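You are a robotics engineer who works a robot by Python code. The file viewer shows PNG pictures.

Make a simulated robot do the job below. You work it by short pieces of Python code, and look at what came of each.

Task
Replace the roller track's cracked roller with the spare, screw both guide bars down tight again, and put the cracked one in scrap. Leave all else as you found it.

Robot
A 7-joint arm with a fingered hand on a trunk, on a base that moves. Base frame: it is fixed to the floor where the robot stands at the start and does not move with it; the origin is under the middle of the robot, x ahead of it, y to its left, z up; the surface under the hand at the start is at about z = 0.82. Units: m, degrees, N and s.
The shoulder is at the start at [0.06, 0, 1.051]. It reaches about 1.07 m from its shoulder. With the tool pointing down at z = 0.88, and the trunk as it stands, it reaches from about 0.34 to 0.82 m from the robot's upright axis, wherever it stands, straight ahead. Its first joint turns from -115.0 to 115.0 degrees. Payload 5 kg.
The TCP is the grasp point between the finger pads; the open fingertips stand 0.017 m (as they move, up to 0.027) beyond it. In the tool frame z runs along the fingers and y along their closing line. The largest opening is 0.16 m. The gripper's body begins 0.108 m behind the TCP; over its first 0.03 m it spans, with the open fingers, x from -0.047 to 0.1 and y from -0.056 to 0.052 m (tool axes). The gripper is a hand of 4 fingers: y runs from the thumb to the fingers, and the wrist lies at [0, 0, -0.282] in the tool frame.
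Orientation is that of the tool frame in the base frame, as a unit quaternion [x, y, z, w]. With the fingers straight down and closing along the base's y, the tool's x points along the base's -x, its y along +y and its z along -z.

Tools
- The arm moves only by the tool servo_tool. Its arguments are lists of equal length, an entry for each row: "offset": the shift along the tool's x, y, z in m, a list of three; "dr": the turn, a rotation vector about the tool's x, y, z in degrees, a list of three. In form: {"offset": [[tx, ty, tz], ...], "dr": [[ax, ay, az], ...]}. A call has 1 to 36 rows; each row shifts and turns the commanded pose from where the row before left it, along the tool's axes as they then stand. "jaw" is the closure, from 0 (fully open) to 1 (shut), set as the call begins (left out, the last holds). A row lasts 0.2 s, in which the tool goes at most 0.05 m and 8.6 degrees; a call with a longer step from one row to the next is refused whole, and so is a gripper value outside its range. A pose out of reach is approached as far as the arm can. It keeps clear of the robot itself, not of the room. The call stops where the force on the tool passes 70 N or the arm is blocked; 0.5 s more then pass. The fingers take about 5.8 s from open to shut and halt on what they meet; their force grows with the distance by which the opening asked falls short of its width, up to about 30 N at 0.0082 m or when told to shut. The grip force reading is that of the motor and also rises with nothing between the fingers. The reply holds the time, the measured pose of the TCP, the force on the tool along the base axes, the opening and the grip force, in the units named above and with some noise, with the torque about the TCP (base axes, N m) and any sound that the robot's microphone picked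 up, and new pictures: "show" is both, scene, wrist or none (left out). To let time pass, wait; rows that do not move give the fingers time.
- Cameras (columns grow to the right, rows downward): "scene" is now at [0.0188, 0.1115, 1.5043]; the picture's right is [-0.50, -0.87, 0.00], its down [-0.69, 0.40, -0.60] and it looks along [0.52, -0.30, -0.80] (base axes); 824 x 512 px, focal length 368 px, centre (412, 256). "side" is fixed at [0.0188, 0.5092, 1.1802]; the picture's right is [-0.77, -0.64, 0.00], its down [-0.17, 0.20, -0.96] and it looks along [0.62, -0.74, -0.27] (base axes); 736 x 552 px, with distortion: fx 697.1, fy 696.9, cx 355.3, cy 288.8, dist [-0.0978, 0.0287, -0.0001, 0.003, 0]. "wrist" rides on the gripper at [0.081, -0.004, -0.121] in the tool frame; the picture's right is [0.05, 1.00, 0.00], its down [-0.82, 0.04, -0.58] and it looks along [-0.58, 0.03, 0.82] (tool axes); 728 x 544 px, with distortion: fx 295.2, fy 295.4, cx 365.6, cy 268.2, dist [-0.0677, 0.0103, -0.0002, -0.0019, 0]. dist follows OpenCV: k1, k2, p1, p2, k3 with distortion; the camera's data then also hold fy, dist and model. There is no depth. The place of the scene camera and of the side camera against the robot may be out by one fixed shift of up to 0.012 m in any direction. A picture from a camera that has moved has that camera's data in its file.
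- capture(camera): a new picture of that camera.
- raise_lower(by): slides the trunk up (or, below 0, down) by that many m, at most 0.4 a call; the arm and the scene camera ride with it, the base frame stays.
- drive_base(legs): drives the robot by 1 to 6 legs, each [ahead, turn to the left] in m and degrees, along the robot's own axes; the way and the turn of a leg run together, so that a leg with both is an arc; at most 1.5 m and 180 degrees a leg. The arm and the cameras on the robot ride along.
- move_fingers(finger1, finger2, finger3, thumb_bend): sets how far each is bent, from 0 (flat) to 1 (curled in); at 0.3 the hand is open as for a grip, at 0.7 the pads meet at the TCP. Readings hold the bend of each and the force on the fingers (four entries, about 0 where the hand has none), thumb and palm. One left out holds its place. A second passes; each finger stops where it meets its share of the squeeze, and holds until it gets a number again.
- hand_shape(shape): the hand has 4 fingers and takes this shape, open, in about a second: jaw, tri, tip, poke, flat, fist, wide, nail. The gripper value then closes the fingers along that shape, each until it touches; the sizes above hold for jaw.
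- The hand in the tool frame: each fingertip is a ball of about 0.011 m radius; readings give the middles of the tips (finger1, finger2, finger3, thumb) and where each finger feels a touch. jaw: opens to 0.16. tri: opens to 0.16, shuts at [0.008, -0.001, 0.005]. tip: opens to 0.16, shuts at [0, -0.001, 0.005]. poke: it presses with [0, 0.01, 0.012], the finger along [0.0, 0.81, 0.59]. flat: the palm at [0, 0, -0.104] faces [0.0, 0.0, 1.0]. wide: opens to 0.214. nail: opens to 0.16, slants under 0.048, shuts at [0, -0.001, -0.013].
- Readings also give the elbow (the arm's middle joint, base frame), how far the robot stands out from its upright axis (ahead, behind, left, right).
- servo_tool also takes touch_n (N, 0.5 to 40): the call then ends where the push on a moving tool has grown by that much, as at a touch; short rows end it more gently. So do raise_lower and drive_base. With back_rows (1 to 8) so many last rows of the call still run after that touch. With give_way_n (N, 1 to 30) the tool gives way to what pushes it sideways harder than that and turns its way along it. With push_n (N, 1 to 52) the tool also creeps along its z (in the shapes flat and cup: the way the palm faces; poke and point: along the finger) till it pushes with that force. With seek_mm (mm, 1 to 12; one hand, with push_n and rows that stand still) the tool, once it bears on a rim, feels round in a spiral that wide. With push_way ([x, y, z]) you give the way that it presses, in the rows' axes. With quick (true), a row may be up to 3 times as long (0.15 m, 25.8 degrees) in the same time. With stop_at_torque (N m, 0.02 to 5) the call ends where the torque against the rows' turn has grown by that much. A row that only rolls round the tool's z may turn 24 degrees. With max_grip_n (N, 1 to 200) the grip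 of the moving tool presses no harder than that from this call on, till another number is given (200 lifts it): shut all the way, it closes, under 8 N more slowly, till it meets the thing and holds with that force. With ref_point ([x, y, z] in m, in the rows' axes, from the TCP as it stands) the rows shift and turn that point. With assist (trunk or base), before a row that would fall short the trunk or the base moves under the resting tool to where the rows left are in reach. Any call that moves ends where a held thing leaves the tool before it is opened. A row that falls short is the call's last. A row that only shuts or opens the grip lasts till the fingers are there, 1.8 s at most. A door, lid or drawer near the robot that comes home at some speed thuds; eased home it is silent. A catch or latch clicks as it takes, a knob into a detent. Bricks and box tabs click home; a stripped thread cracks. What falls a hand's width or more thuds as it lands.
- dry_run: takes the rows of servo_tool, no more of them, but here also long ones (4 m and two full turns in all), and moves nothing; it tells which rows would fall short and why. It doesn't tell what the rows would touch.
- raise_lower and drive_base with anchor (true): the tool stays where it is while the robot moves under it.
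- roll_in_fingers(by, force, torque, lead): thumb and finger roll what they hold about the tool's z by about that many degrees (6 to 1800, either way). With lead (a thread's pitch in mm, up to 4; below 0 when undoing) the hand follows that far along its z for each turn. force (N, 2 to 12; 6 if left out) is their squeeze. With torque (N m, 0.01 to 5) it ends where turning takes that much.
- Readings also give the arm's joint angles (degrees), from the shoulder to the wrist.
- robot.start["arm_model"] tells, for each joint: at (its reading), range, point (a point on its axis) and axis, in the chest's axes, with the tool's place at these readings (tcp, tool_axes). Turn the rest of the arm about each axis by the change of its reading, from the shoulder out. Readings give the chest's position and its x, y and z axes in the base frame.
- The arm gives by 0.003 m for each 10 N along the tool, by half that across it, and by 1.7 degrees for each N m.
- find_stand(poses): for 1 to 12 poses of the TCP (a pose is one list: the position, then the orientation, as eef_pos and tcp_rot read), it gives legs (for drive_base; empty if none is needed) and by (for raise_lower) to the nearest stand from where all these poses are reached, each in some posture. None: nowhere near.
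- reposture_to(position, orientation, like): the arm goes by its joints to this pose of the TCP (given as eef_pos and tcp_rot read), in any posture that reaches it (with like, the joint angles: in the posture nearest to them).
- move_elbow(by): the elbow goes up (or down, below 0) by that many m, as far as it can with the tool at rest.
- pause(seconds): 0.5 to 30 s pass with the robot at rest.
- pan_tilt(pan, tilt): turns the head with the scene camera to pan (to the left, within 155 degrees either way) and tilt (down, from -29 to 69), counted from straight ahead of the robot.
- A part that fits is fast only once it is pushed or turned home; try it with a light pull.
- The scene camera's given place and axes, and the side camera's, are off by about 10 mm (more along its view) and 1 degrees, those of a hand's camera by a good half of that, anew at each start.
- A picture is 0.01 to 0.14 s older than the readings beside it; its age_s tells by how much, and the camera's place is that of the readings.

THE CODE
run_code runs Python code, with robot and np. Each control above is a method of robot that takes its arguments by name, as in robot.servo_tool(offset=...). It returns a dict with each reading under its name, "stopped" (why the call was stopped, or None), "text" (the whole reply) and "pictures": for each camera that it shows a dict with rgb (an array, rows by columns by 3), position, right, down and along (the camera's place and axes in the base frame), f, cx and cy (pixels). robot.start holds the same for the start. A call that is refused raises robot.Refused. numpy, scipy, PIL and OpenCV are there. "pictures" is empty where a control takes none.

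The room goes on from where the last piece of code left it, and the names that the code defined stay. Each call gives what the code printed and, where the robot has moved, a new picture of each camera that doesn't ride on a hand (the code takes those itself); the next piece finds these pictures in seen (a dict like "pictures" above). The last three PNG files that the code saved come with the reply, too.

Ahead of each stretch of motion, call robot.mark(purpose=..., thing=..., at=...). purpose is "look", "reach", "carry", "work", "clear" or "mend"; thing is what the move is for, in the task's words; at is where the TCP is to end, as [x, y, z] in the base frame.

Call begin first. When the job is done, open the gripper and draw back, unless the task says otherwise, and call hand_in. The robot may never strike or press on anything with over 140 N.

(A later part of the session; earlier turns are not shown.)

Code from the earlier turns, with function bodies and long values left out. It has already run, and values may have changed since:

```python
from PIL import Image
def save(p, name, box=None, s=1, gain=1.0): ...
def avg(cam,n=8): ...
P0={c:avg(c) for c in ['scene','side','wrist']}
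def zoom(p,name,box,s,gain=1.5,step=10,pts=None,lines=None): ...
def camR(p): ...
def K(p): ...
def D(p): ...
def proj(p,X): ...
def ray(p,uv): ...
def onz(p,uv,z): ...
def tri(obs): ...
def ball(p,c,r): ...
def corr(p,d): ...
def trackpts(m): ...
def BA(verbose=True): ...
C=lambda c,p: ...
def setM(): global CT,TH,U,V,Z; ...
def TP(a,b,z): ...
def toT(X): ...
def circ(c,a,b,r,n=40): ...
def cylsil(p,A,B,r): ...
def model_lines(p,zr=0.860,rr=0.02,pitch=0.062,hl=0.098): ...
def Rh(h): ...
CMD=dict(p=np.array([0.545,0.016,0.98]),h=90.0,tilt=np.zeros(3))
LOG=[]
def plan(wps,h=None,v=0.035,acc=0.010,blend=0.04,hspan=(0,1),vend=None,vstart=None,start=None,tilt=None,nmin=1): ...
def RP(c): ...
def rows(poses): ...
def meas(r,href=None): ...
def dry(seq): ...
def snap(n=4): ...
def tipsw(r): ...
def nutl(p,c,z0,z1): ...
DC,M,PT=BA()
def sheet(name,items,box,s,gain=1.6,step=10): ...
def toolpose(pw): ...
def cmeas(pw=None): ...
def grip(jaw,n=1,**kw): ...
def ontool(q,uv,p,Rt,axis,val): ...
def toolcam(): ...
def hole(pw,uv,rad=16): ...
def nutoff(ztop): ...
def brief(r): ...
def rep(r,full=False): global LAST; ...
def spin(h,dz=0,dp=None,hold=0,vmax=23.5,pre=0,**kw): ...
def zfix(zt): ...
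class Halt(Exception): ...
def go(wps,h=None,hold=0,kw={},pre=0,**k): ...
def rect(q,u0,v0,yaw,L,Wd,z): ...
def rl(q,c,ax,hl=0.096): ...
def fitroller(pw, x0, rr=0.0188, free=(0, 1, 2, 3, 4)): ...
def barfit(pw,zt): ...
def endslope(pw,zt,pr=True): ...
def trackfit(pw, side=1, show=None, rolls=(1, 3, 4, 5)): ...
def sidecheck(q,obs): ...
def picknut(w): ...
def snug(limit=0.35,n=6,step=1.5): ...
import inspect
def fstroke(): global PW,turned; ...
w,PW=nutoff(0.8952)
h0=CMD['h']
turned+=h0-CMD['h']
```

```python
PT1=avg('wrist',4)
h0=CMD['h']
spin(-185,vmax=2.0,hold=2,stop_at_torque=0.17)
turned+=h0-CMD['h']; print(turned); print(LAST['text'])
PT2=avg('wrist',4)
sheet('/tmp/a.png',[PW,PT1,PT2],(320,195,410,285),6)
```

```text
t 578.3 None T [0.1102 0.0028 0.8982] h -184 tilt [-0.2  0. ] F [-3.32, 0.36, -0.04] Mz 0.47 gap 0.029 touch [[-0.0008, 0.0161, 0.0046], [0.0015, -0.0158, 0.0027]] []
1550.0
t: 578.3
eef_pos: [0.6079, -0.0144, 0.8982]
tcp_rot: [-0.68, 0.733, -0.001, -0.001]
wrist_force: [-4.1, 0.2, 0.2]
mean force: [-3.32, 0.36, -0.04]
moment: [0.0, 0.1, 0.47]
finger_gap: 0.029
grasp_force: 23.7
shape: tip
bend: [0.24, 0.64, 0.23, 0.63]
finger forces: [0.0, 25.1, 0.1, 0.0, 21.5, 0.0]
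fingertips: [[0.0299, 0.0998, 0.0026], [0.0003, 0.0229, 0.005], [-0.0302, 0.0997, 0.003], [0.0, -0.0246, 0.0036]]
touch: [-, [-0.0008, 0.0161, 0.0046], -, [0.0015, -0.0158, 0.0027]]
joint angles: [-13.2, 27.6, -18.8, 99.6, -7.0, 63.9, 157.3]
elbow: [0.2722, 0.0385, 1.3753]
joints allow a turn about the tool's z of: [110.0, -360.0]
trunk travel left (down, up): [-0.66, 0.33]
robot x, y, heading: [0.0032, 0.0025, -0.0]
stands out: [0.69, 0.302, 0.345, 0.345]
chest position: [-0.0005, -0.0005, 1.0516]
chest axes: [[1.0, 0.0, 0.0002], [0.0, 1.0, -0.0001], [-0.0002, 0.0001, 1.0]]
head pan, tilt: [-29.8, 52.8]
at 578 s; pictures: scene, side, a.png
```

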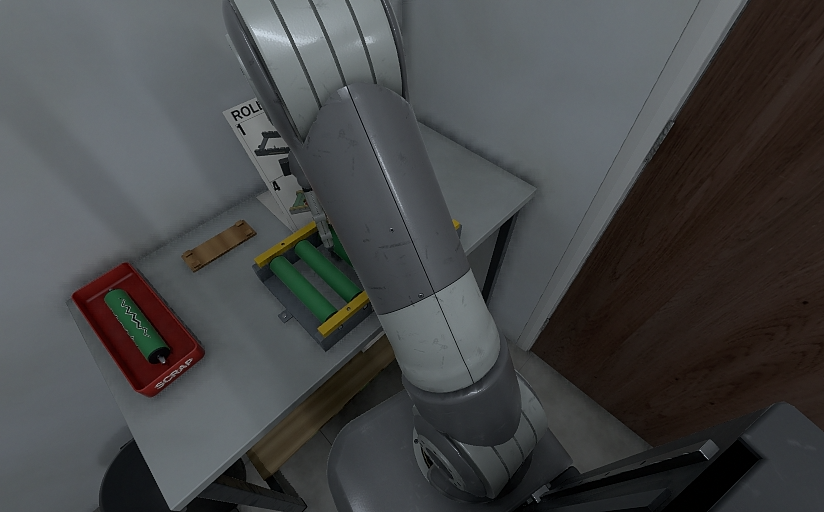

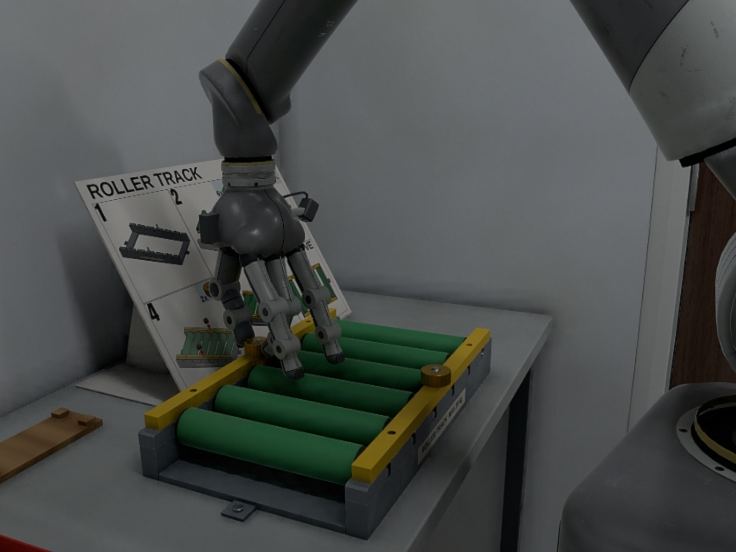

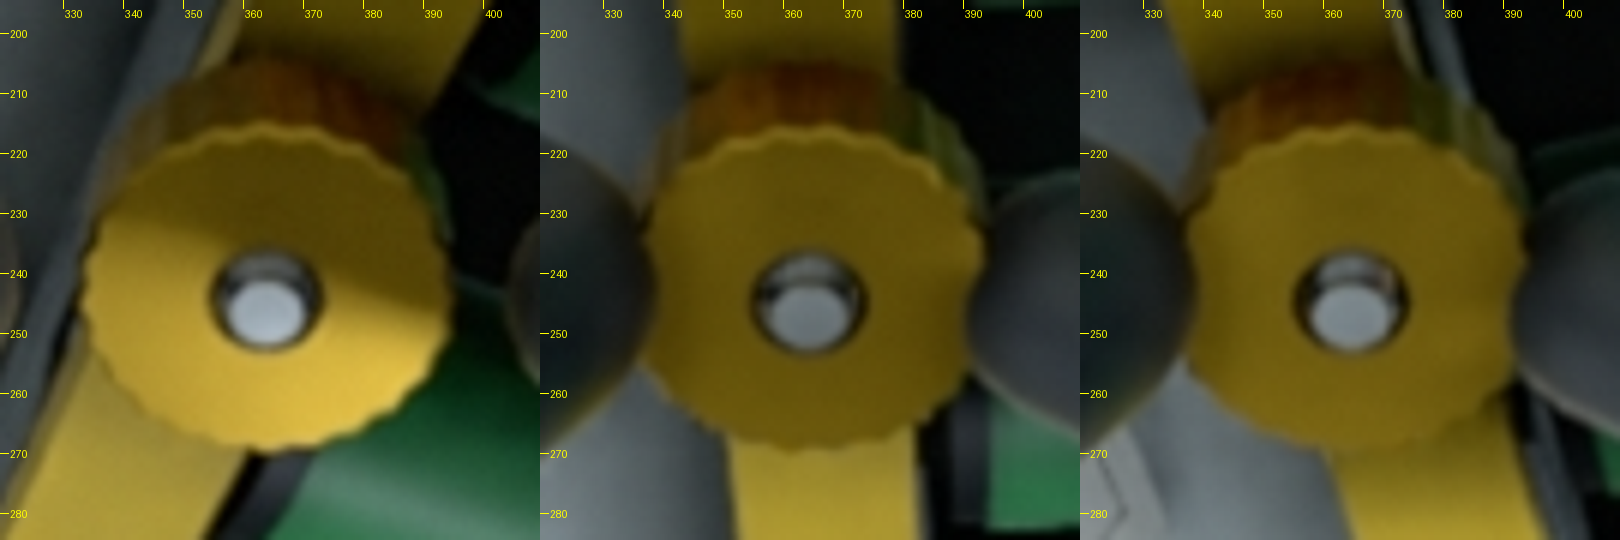

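```python
for i,r in enumerate(LOG[:20]):
    t=toT(r['eef_pos'])
    print(i,r['t'],np.round(t,4),'h %.0f'%meas(r,href=-60)['h'],r['wrist_force'],r['moment'],r['finger_gap'],r['finger forces'],(r['stopped'] or '')[:130])
```

```text
0 0.9 [0.0561 0.0476 0.98  ] h 90 [-0.5, -0.9, -0.3] [-0.02, 0.02, 0.01] 0.1598 [0.0, 0.0, 0.0, 0.0, 0.0, 0.0] 
1 4.4 [-0.1105  0.0011  0.9353] h 15 [0.0, -0.1, 0.0] [0.01, 0.0, -0.01] 0.0499 [0.0, 0.0, 0.0, 0.0, 0.1, 0.0] 
2 5.9 [-0.1101 -0.001   0.8966] h 15 [-0.4, -0.2, 0.7] [0.0, 0.03, 0.01] 0.0499 [0.0, 0.1, 0.0, 0.1, 0.0, 0.0] 
3 95.2 [-0.1108  0.0032  0.8977] h -25 [0.1, -0.3, -0.4] [0.05, -0.04, 0.0] 0.1321 [0.0, 0.0, 0.0, 0.1, 0.1, 0.1] it turns too hard, or the strokes slip, at about 0.66 N m
4 98.1 [-0.1106  0.0008  0.9014] h -53 [1.6, 2.2, 0.5] [0.03, -0.05, 1.04] 0.0482 [0.0, 15.1, 0.0, 0.1, 11.9, 0.1] 
5 98.9 [-0.1101 -0.0011  0.9037] h -42 [-0.6, -0.3, -0.1] [-0.02, -0.01, 0.0] 0.046 [0.0, 0.0, 0.0, 0.0, 0.1, 0.1] stopped in row 2: the held thing left the tool; the commanded pose is now the measured one
6 100.0 [-0.1112 -0.0007  0.9041] h -42 [-1.5, 1.2, -0.1] [0.0, -0.02, 0.0] 0.0284 [0.0, 7.0, 0.0, 0.0, 8.6, 0.0] 
7 102.4 [-0.1106  0.0001  0.9045] h -225 [-0.9, 6.2, 2.1] [0.07, 0.04, -0.04] 0.0277 [0.0, 10.9, 0.0, 0.0, 5.3, 0.1] 
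8 107.7 [-0.1105 -0.0003  0.9036] h -170 [-0.1, 0.7, -0.9] [0.01, 0.05, 0.02] 0.0441 [0.1, 0.0, 0.0, 0.1, 0.0, 0.0] 
9 112.4 [-0.1119  0.0005  0.9032] h -230 [-2.1, 1.8, 1.1] [0.02, 0.01, -0.07] 0.0272 [0.0, 10.1, 0.0, 0.1, 7.3, 0.0] 
10 116.9 [-0.1102 -0.0008  0.9034] h -171 [0.1, -0.6, 0.3] [0.02, -0.04, 0.02] 0.0428 [0.0, 0.0, 0.0, 0.1, 0.0, 0.1] 
11 121.4 [-0.1118  0.0012  0.9042] h -230 [-3.7, 0.0, -0.3] [0.07, 0.03, -0.01] 0.0279 [0.0, 10.1, 0.0, 0.0, 7.1, 0.0] 
12 126.3 [-0.1112  0.0004  0.9045] h -170 [-0.4, 0.4, 0.4] [0.02, 0.02, 0.02] 0.0419 [0.1, 0.0, 0.0, 0.0, 0.0, 0.1] 
13 130.8 [-0.1112  0.001   0.9048] h -230 [0.1, -0.2, -0.4] [0.06, -0.01, 0.03] 0.0285 [0.1, 8.1, 0.1, 0.0, 8.1, 0.1] 
14 135.3 [-0.1103  0.0014  0.9039] h -170 [0.6, 0.2, 0.1] [0.0, 0.01, 0.01] 0.042 [0.0, 0.0, 0.0, 0.1, 0.1, 0.1] 
15 139.7 [-0.1104  0.0012  0.9041] h -230 [-1.2, -0.4, 0.1] [-0.01, 0.0, -0.03] 0.0272 [0.1, 9.3, 0.1, 0.0, 8.7, 0.1] 
16 144.2 [-0.1106  0.0009  0.9047] h -171 [0.0, 0.1, 0.2] [0.04, -0.04, -0.02] 0.042 [0.0, 0.1, 0.0, 0.0, 0.1, 0.1] 
17 148.5 [-0.11    0.002   0.9049] h -230 [-2.2, 0.3, -0.1] [0.02, -0.02, 0.01] 0.0283 [0.0, 9.3, 0.0, 0.1, 7.4, 0.0] 
18 153.0 [-0.1104  0.0006  0.9055] h -170 [-0.8, -0.5, 0.0] [-0.03, -0.01, 0.02] 0.0411 [0.1, 0.0, 0.0, 0.0, 0.0, 0.0] 
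19 155.6 [-0.1097  0.0016  0.9093] h -120 [0.2, 0.5, -0.4] [-0.01, 0.0, -0.01] 0.029 [0.1, 7.9, 0.1, 0.0, 8.0, 0.0]
at 578 s; pictures: none, as the robot has not moved
```

```python
END=TP(0.0,0.0,1.04)
robot.mark(purpose='clear',thing='nut of the far guide bar',at=END.tolist())
grip(0.72,n=2)
print(LAST['finger forces'],LAST['finger_gap'])
assert LAST['finger_gap']>0.038 and not LAST['stopped']
p=CMD['p'].copy(); p[2]=0.945
go([p],v=0.02,acc=0.006)
go([END],v=0.02,acc=0.006,jaw=0.0,hold=4)
print(LAST['text'])
PZ=snap(6)
```

```text
t 579.9 None T [0.1104 0.0006 0.8992] h -185 tilt [-0.2 -0.1] F [-0.65, 0.1, 0.34] Mz 0.0 gap 0.0453 touch [] []
[0.0, 0.0, 0.0, 0.1, 0.0, 0.1] 0.0453
t 581.5 None T [0.1103 0.001  0.9458] h -185 tilt [-0.3 -0.1] F [0.5, 0.0, 0.2] Mz 0.0 gap 0.0453 touch [] []
t 584.6 None T [-0.0004  0.0007  1.0403] h -185 tilt [0.2 0.2] F [0.07, 0.02, 0.06] Mz -0.03 gap 0.1602 touch [] []
t: 584.6
eef_pos: [0.5015, -0.0446, 1.0403]
tcp_rot: [-0.675, 0.738, 0.002, 0.0]
wrist_force: [0.3, 0.0, 0.2]
mean force: [0.07, 0.02, 0.06]
moment: [-0.04, 0.02, -0.03]
finger_gap: 0.1602
grasp_force: 0.0
shape: tip
bend: [0.02, 0.3, 0.01, 0.29]
finger forces: [0.0, 0.0, 0.1, 0.1, 0.1, 0.0]
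fingertips: [[0.0303, 0.1234, -0.0142], [0.0004, 0.0908, 0.0077], [-0.0301, 0.1254, -0.0149], [0.0, -0.093, 0.004]]
joint angles: [-15.8, 4.2, -22.8, 108.5, -21.0, 80.2, 154.6]
elbow: [0.1259, 0.0027, 1.4361]
joints allow a turn about the tool's z of: [10.0, -320.0]
trunk travel left (down, up): [-0.66, 0.33]
robot x, y, heading: [0.0032, 0.0025, -0.0]
stands out: [0.611, 0.302, 0.345, 0.345]
chest position: [-0.0003, -0.0006, 1.0516]
chest axes: [[1.0, 0.0, 0.0], [0.0, 1.0, 0.0], [0.0, 0.0, 1.0]]
head pan, tilt: [-29.8, 52.8]
at 585 s; pictures: scene, side
```

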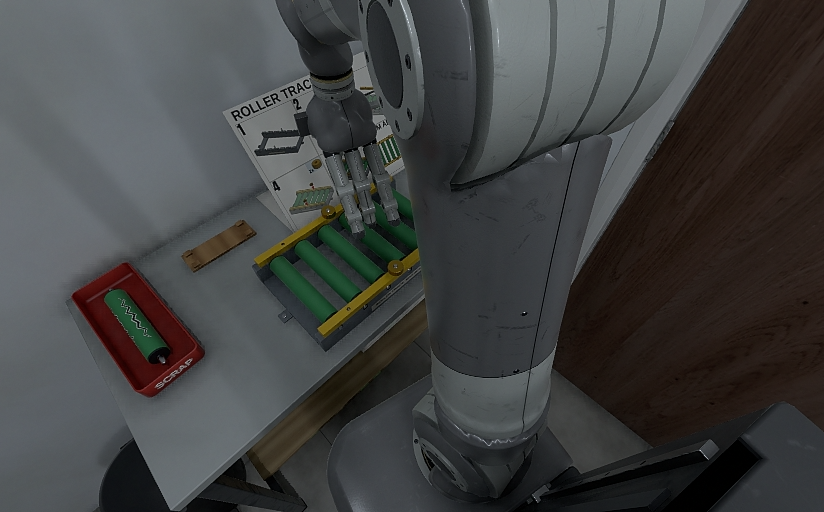

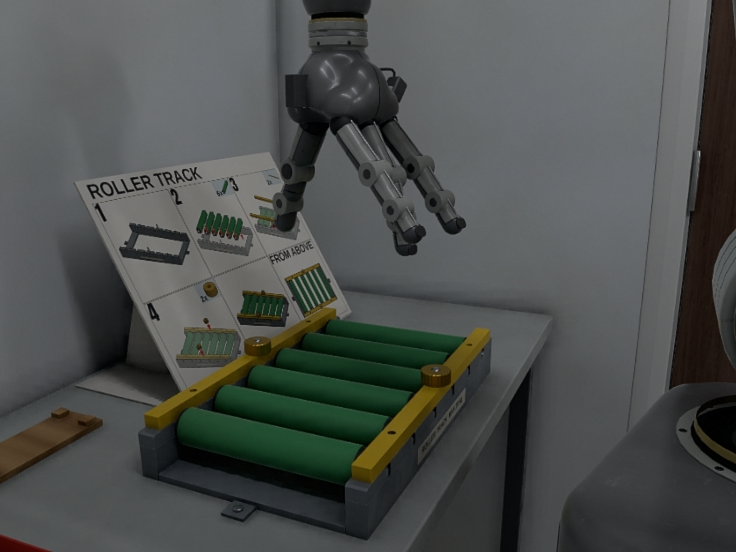

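```python
sheet('/tmp/a.png',[P0['side'],PZ['side']],(120,295,510,545),3,step=50)
sheet('/tmp/_1.bmp',[P0['side'],PZ['side']],(237,322,279,362),8)
sheet('/tmp/_2.bmp',[P0['side'],PZ['side']],(415,354,457,394),8)
Image.fromarray(np.concatenate([np.array(Image.open('/tmp/_1.bmp')),np.array(Image.open('/tmp/_2.bmp'))],1)).save('/tmp/b.png')
zoom(PZ['wrist'],'/tmp/_3.bmp',(0,0,728,544),1.25,1.5,100)
zoom(PZ['scene'],'/tmp/_4.bmp',(60,240,220,410),4,1.8,50)
A_,B_=np.array(Image.open('/tmp/_3.bmp')),np.array(Image.open('/tmp/_4.bmp')); n=min(len(A_),len(B_))
Image.fromarray(np.concatenate([A_[:n],B_[:n]],1)).save('/tmp/c.png')
```

```text
at 585 s; pictures: a.png, b.png, c.png
```

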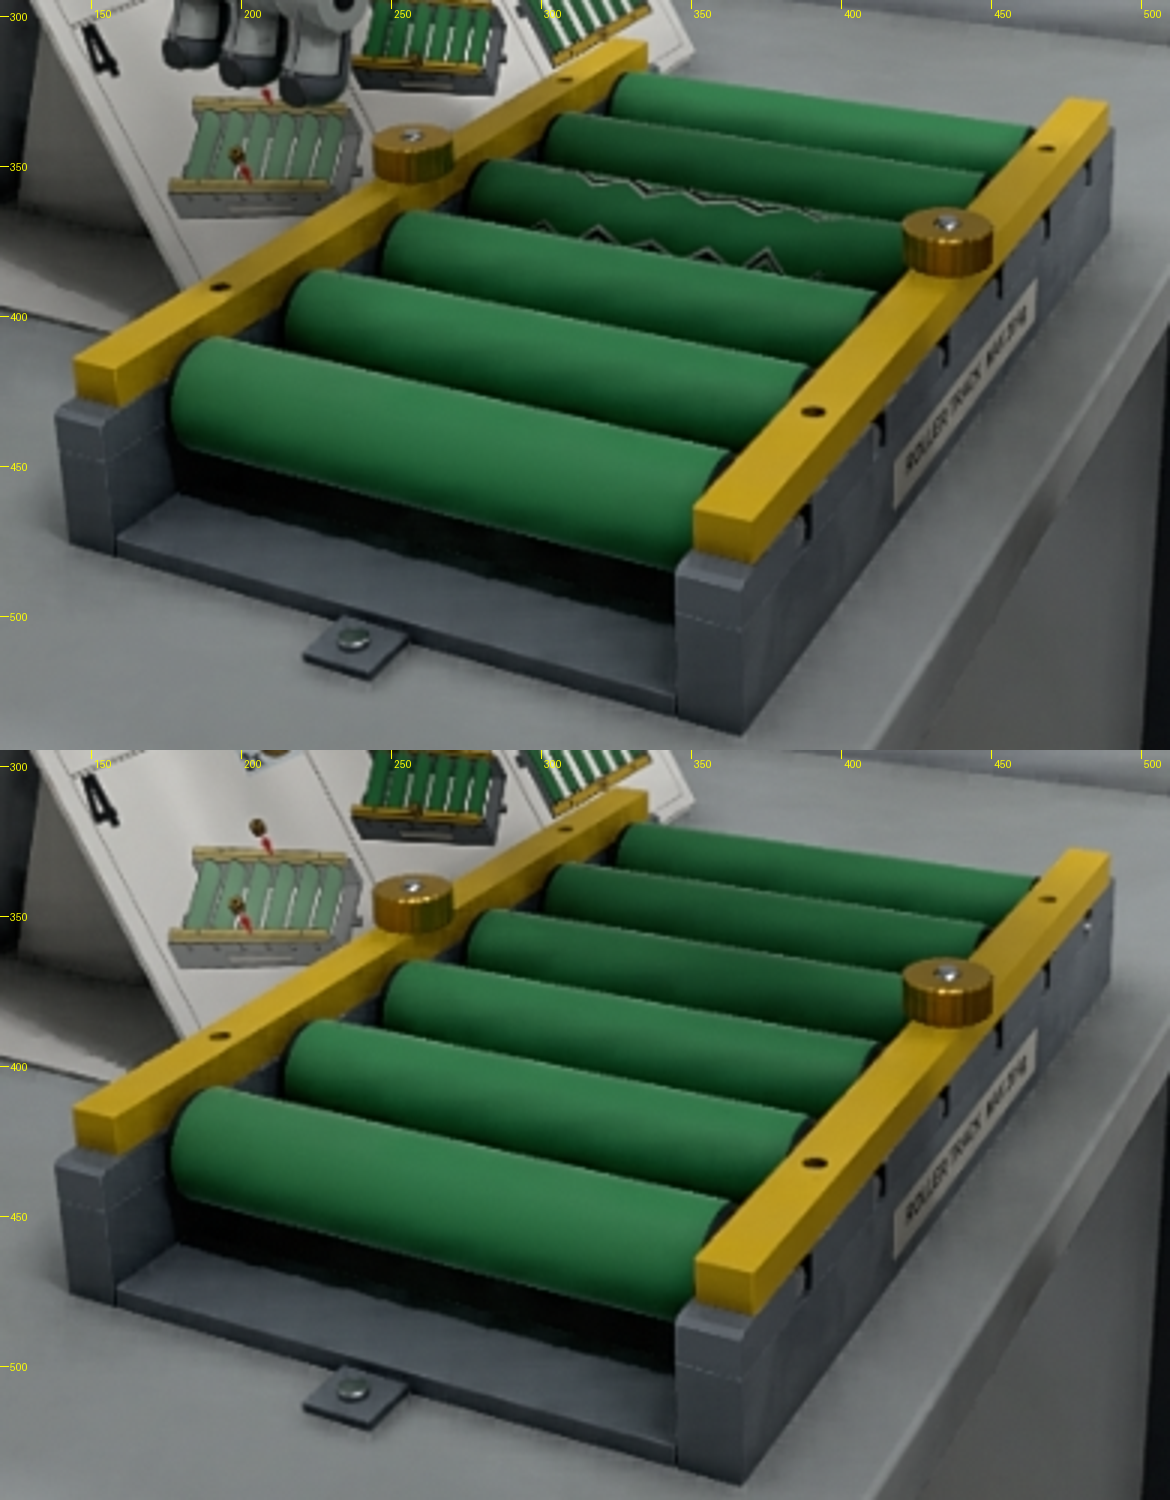

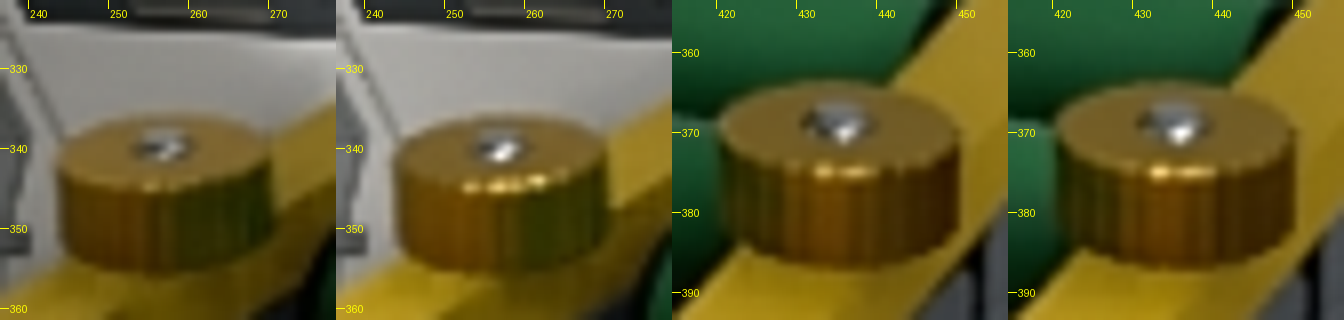

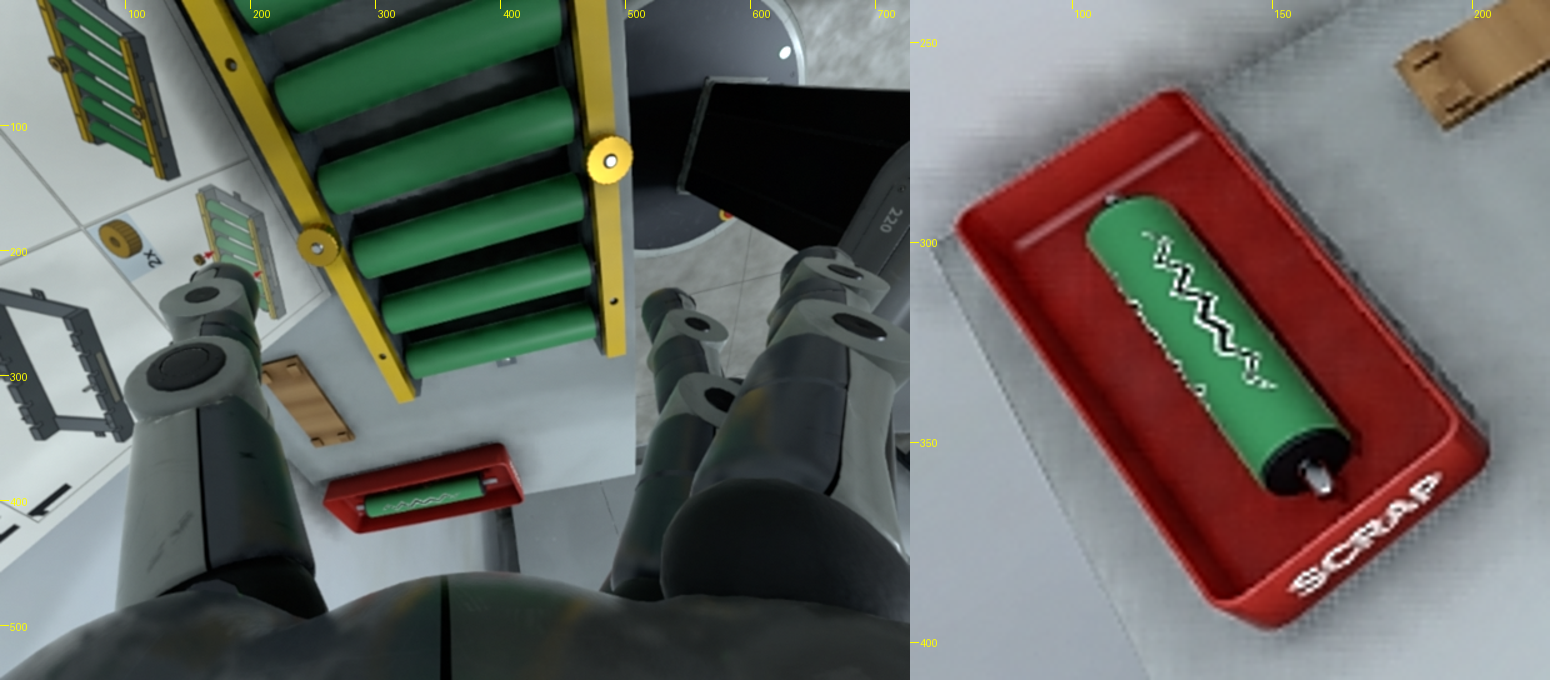

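Request:
hand_in()

```text
Handed in.
```

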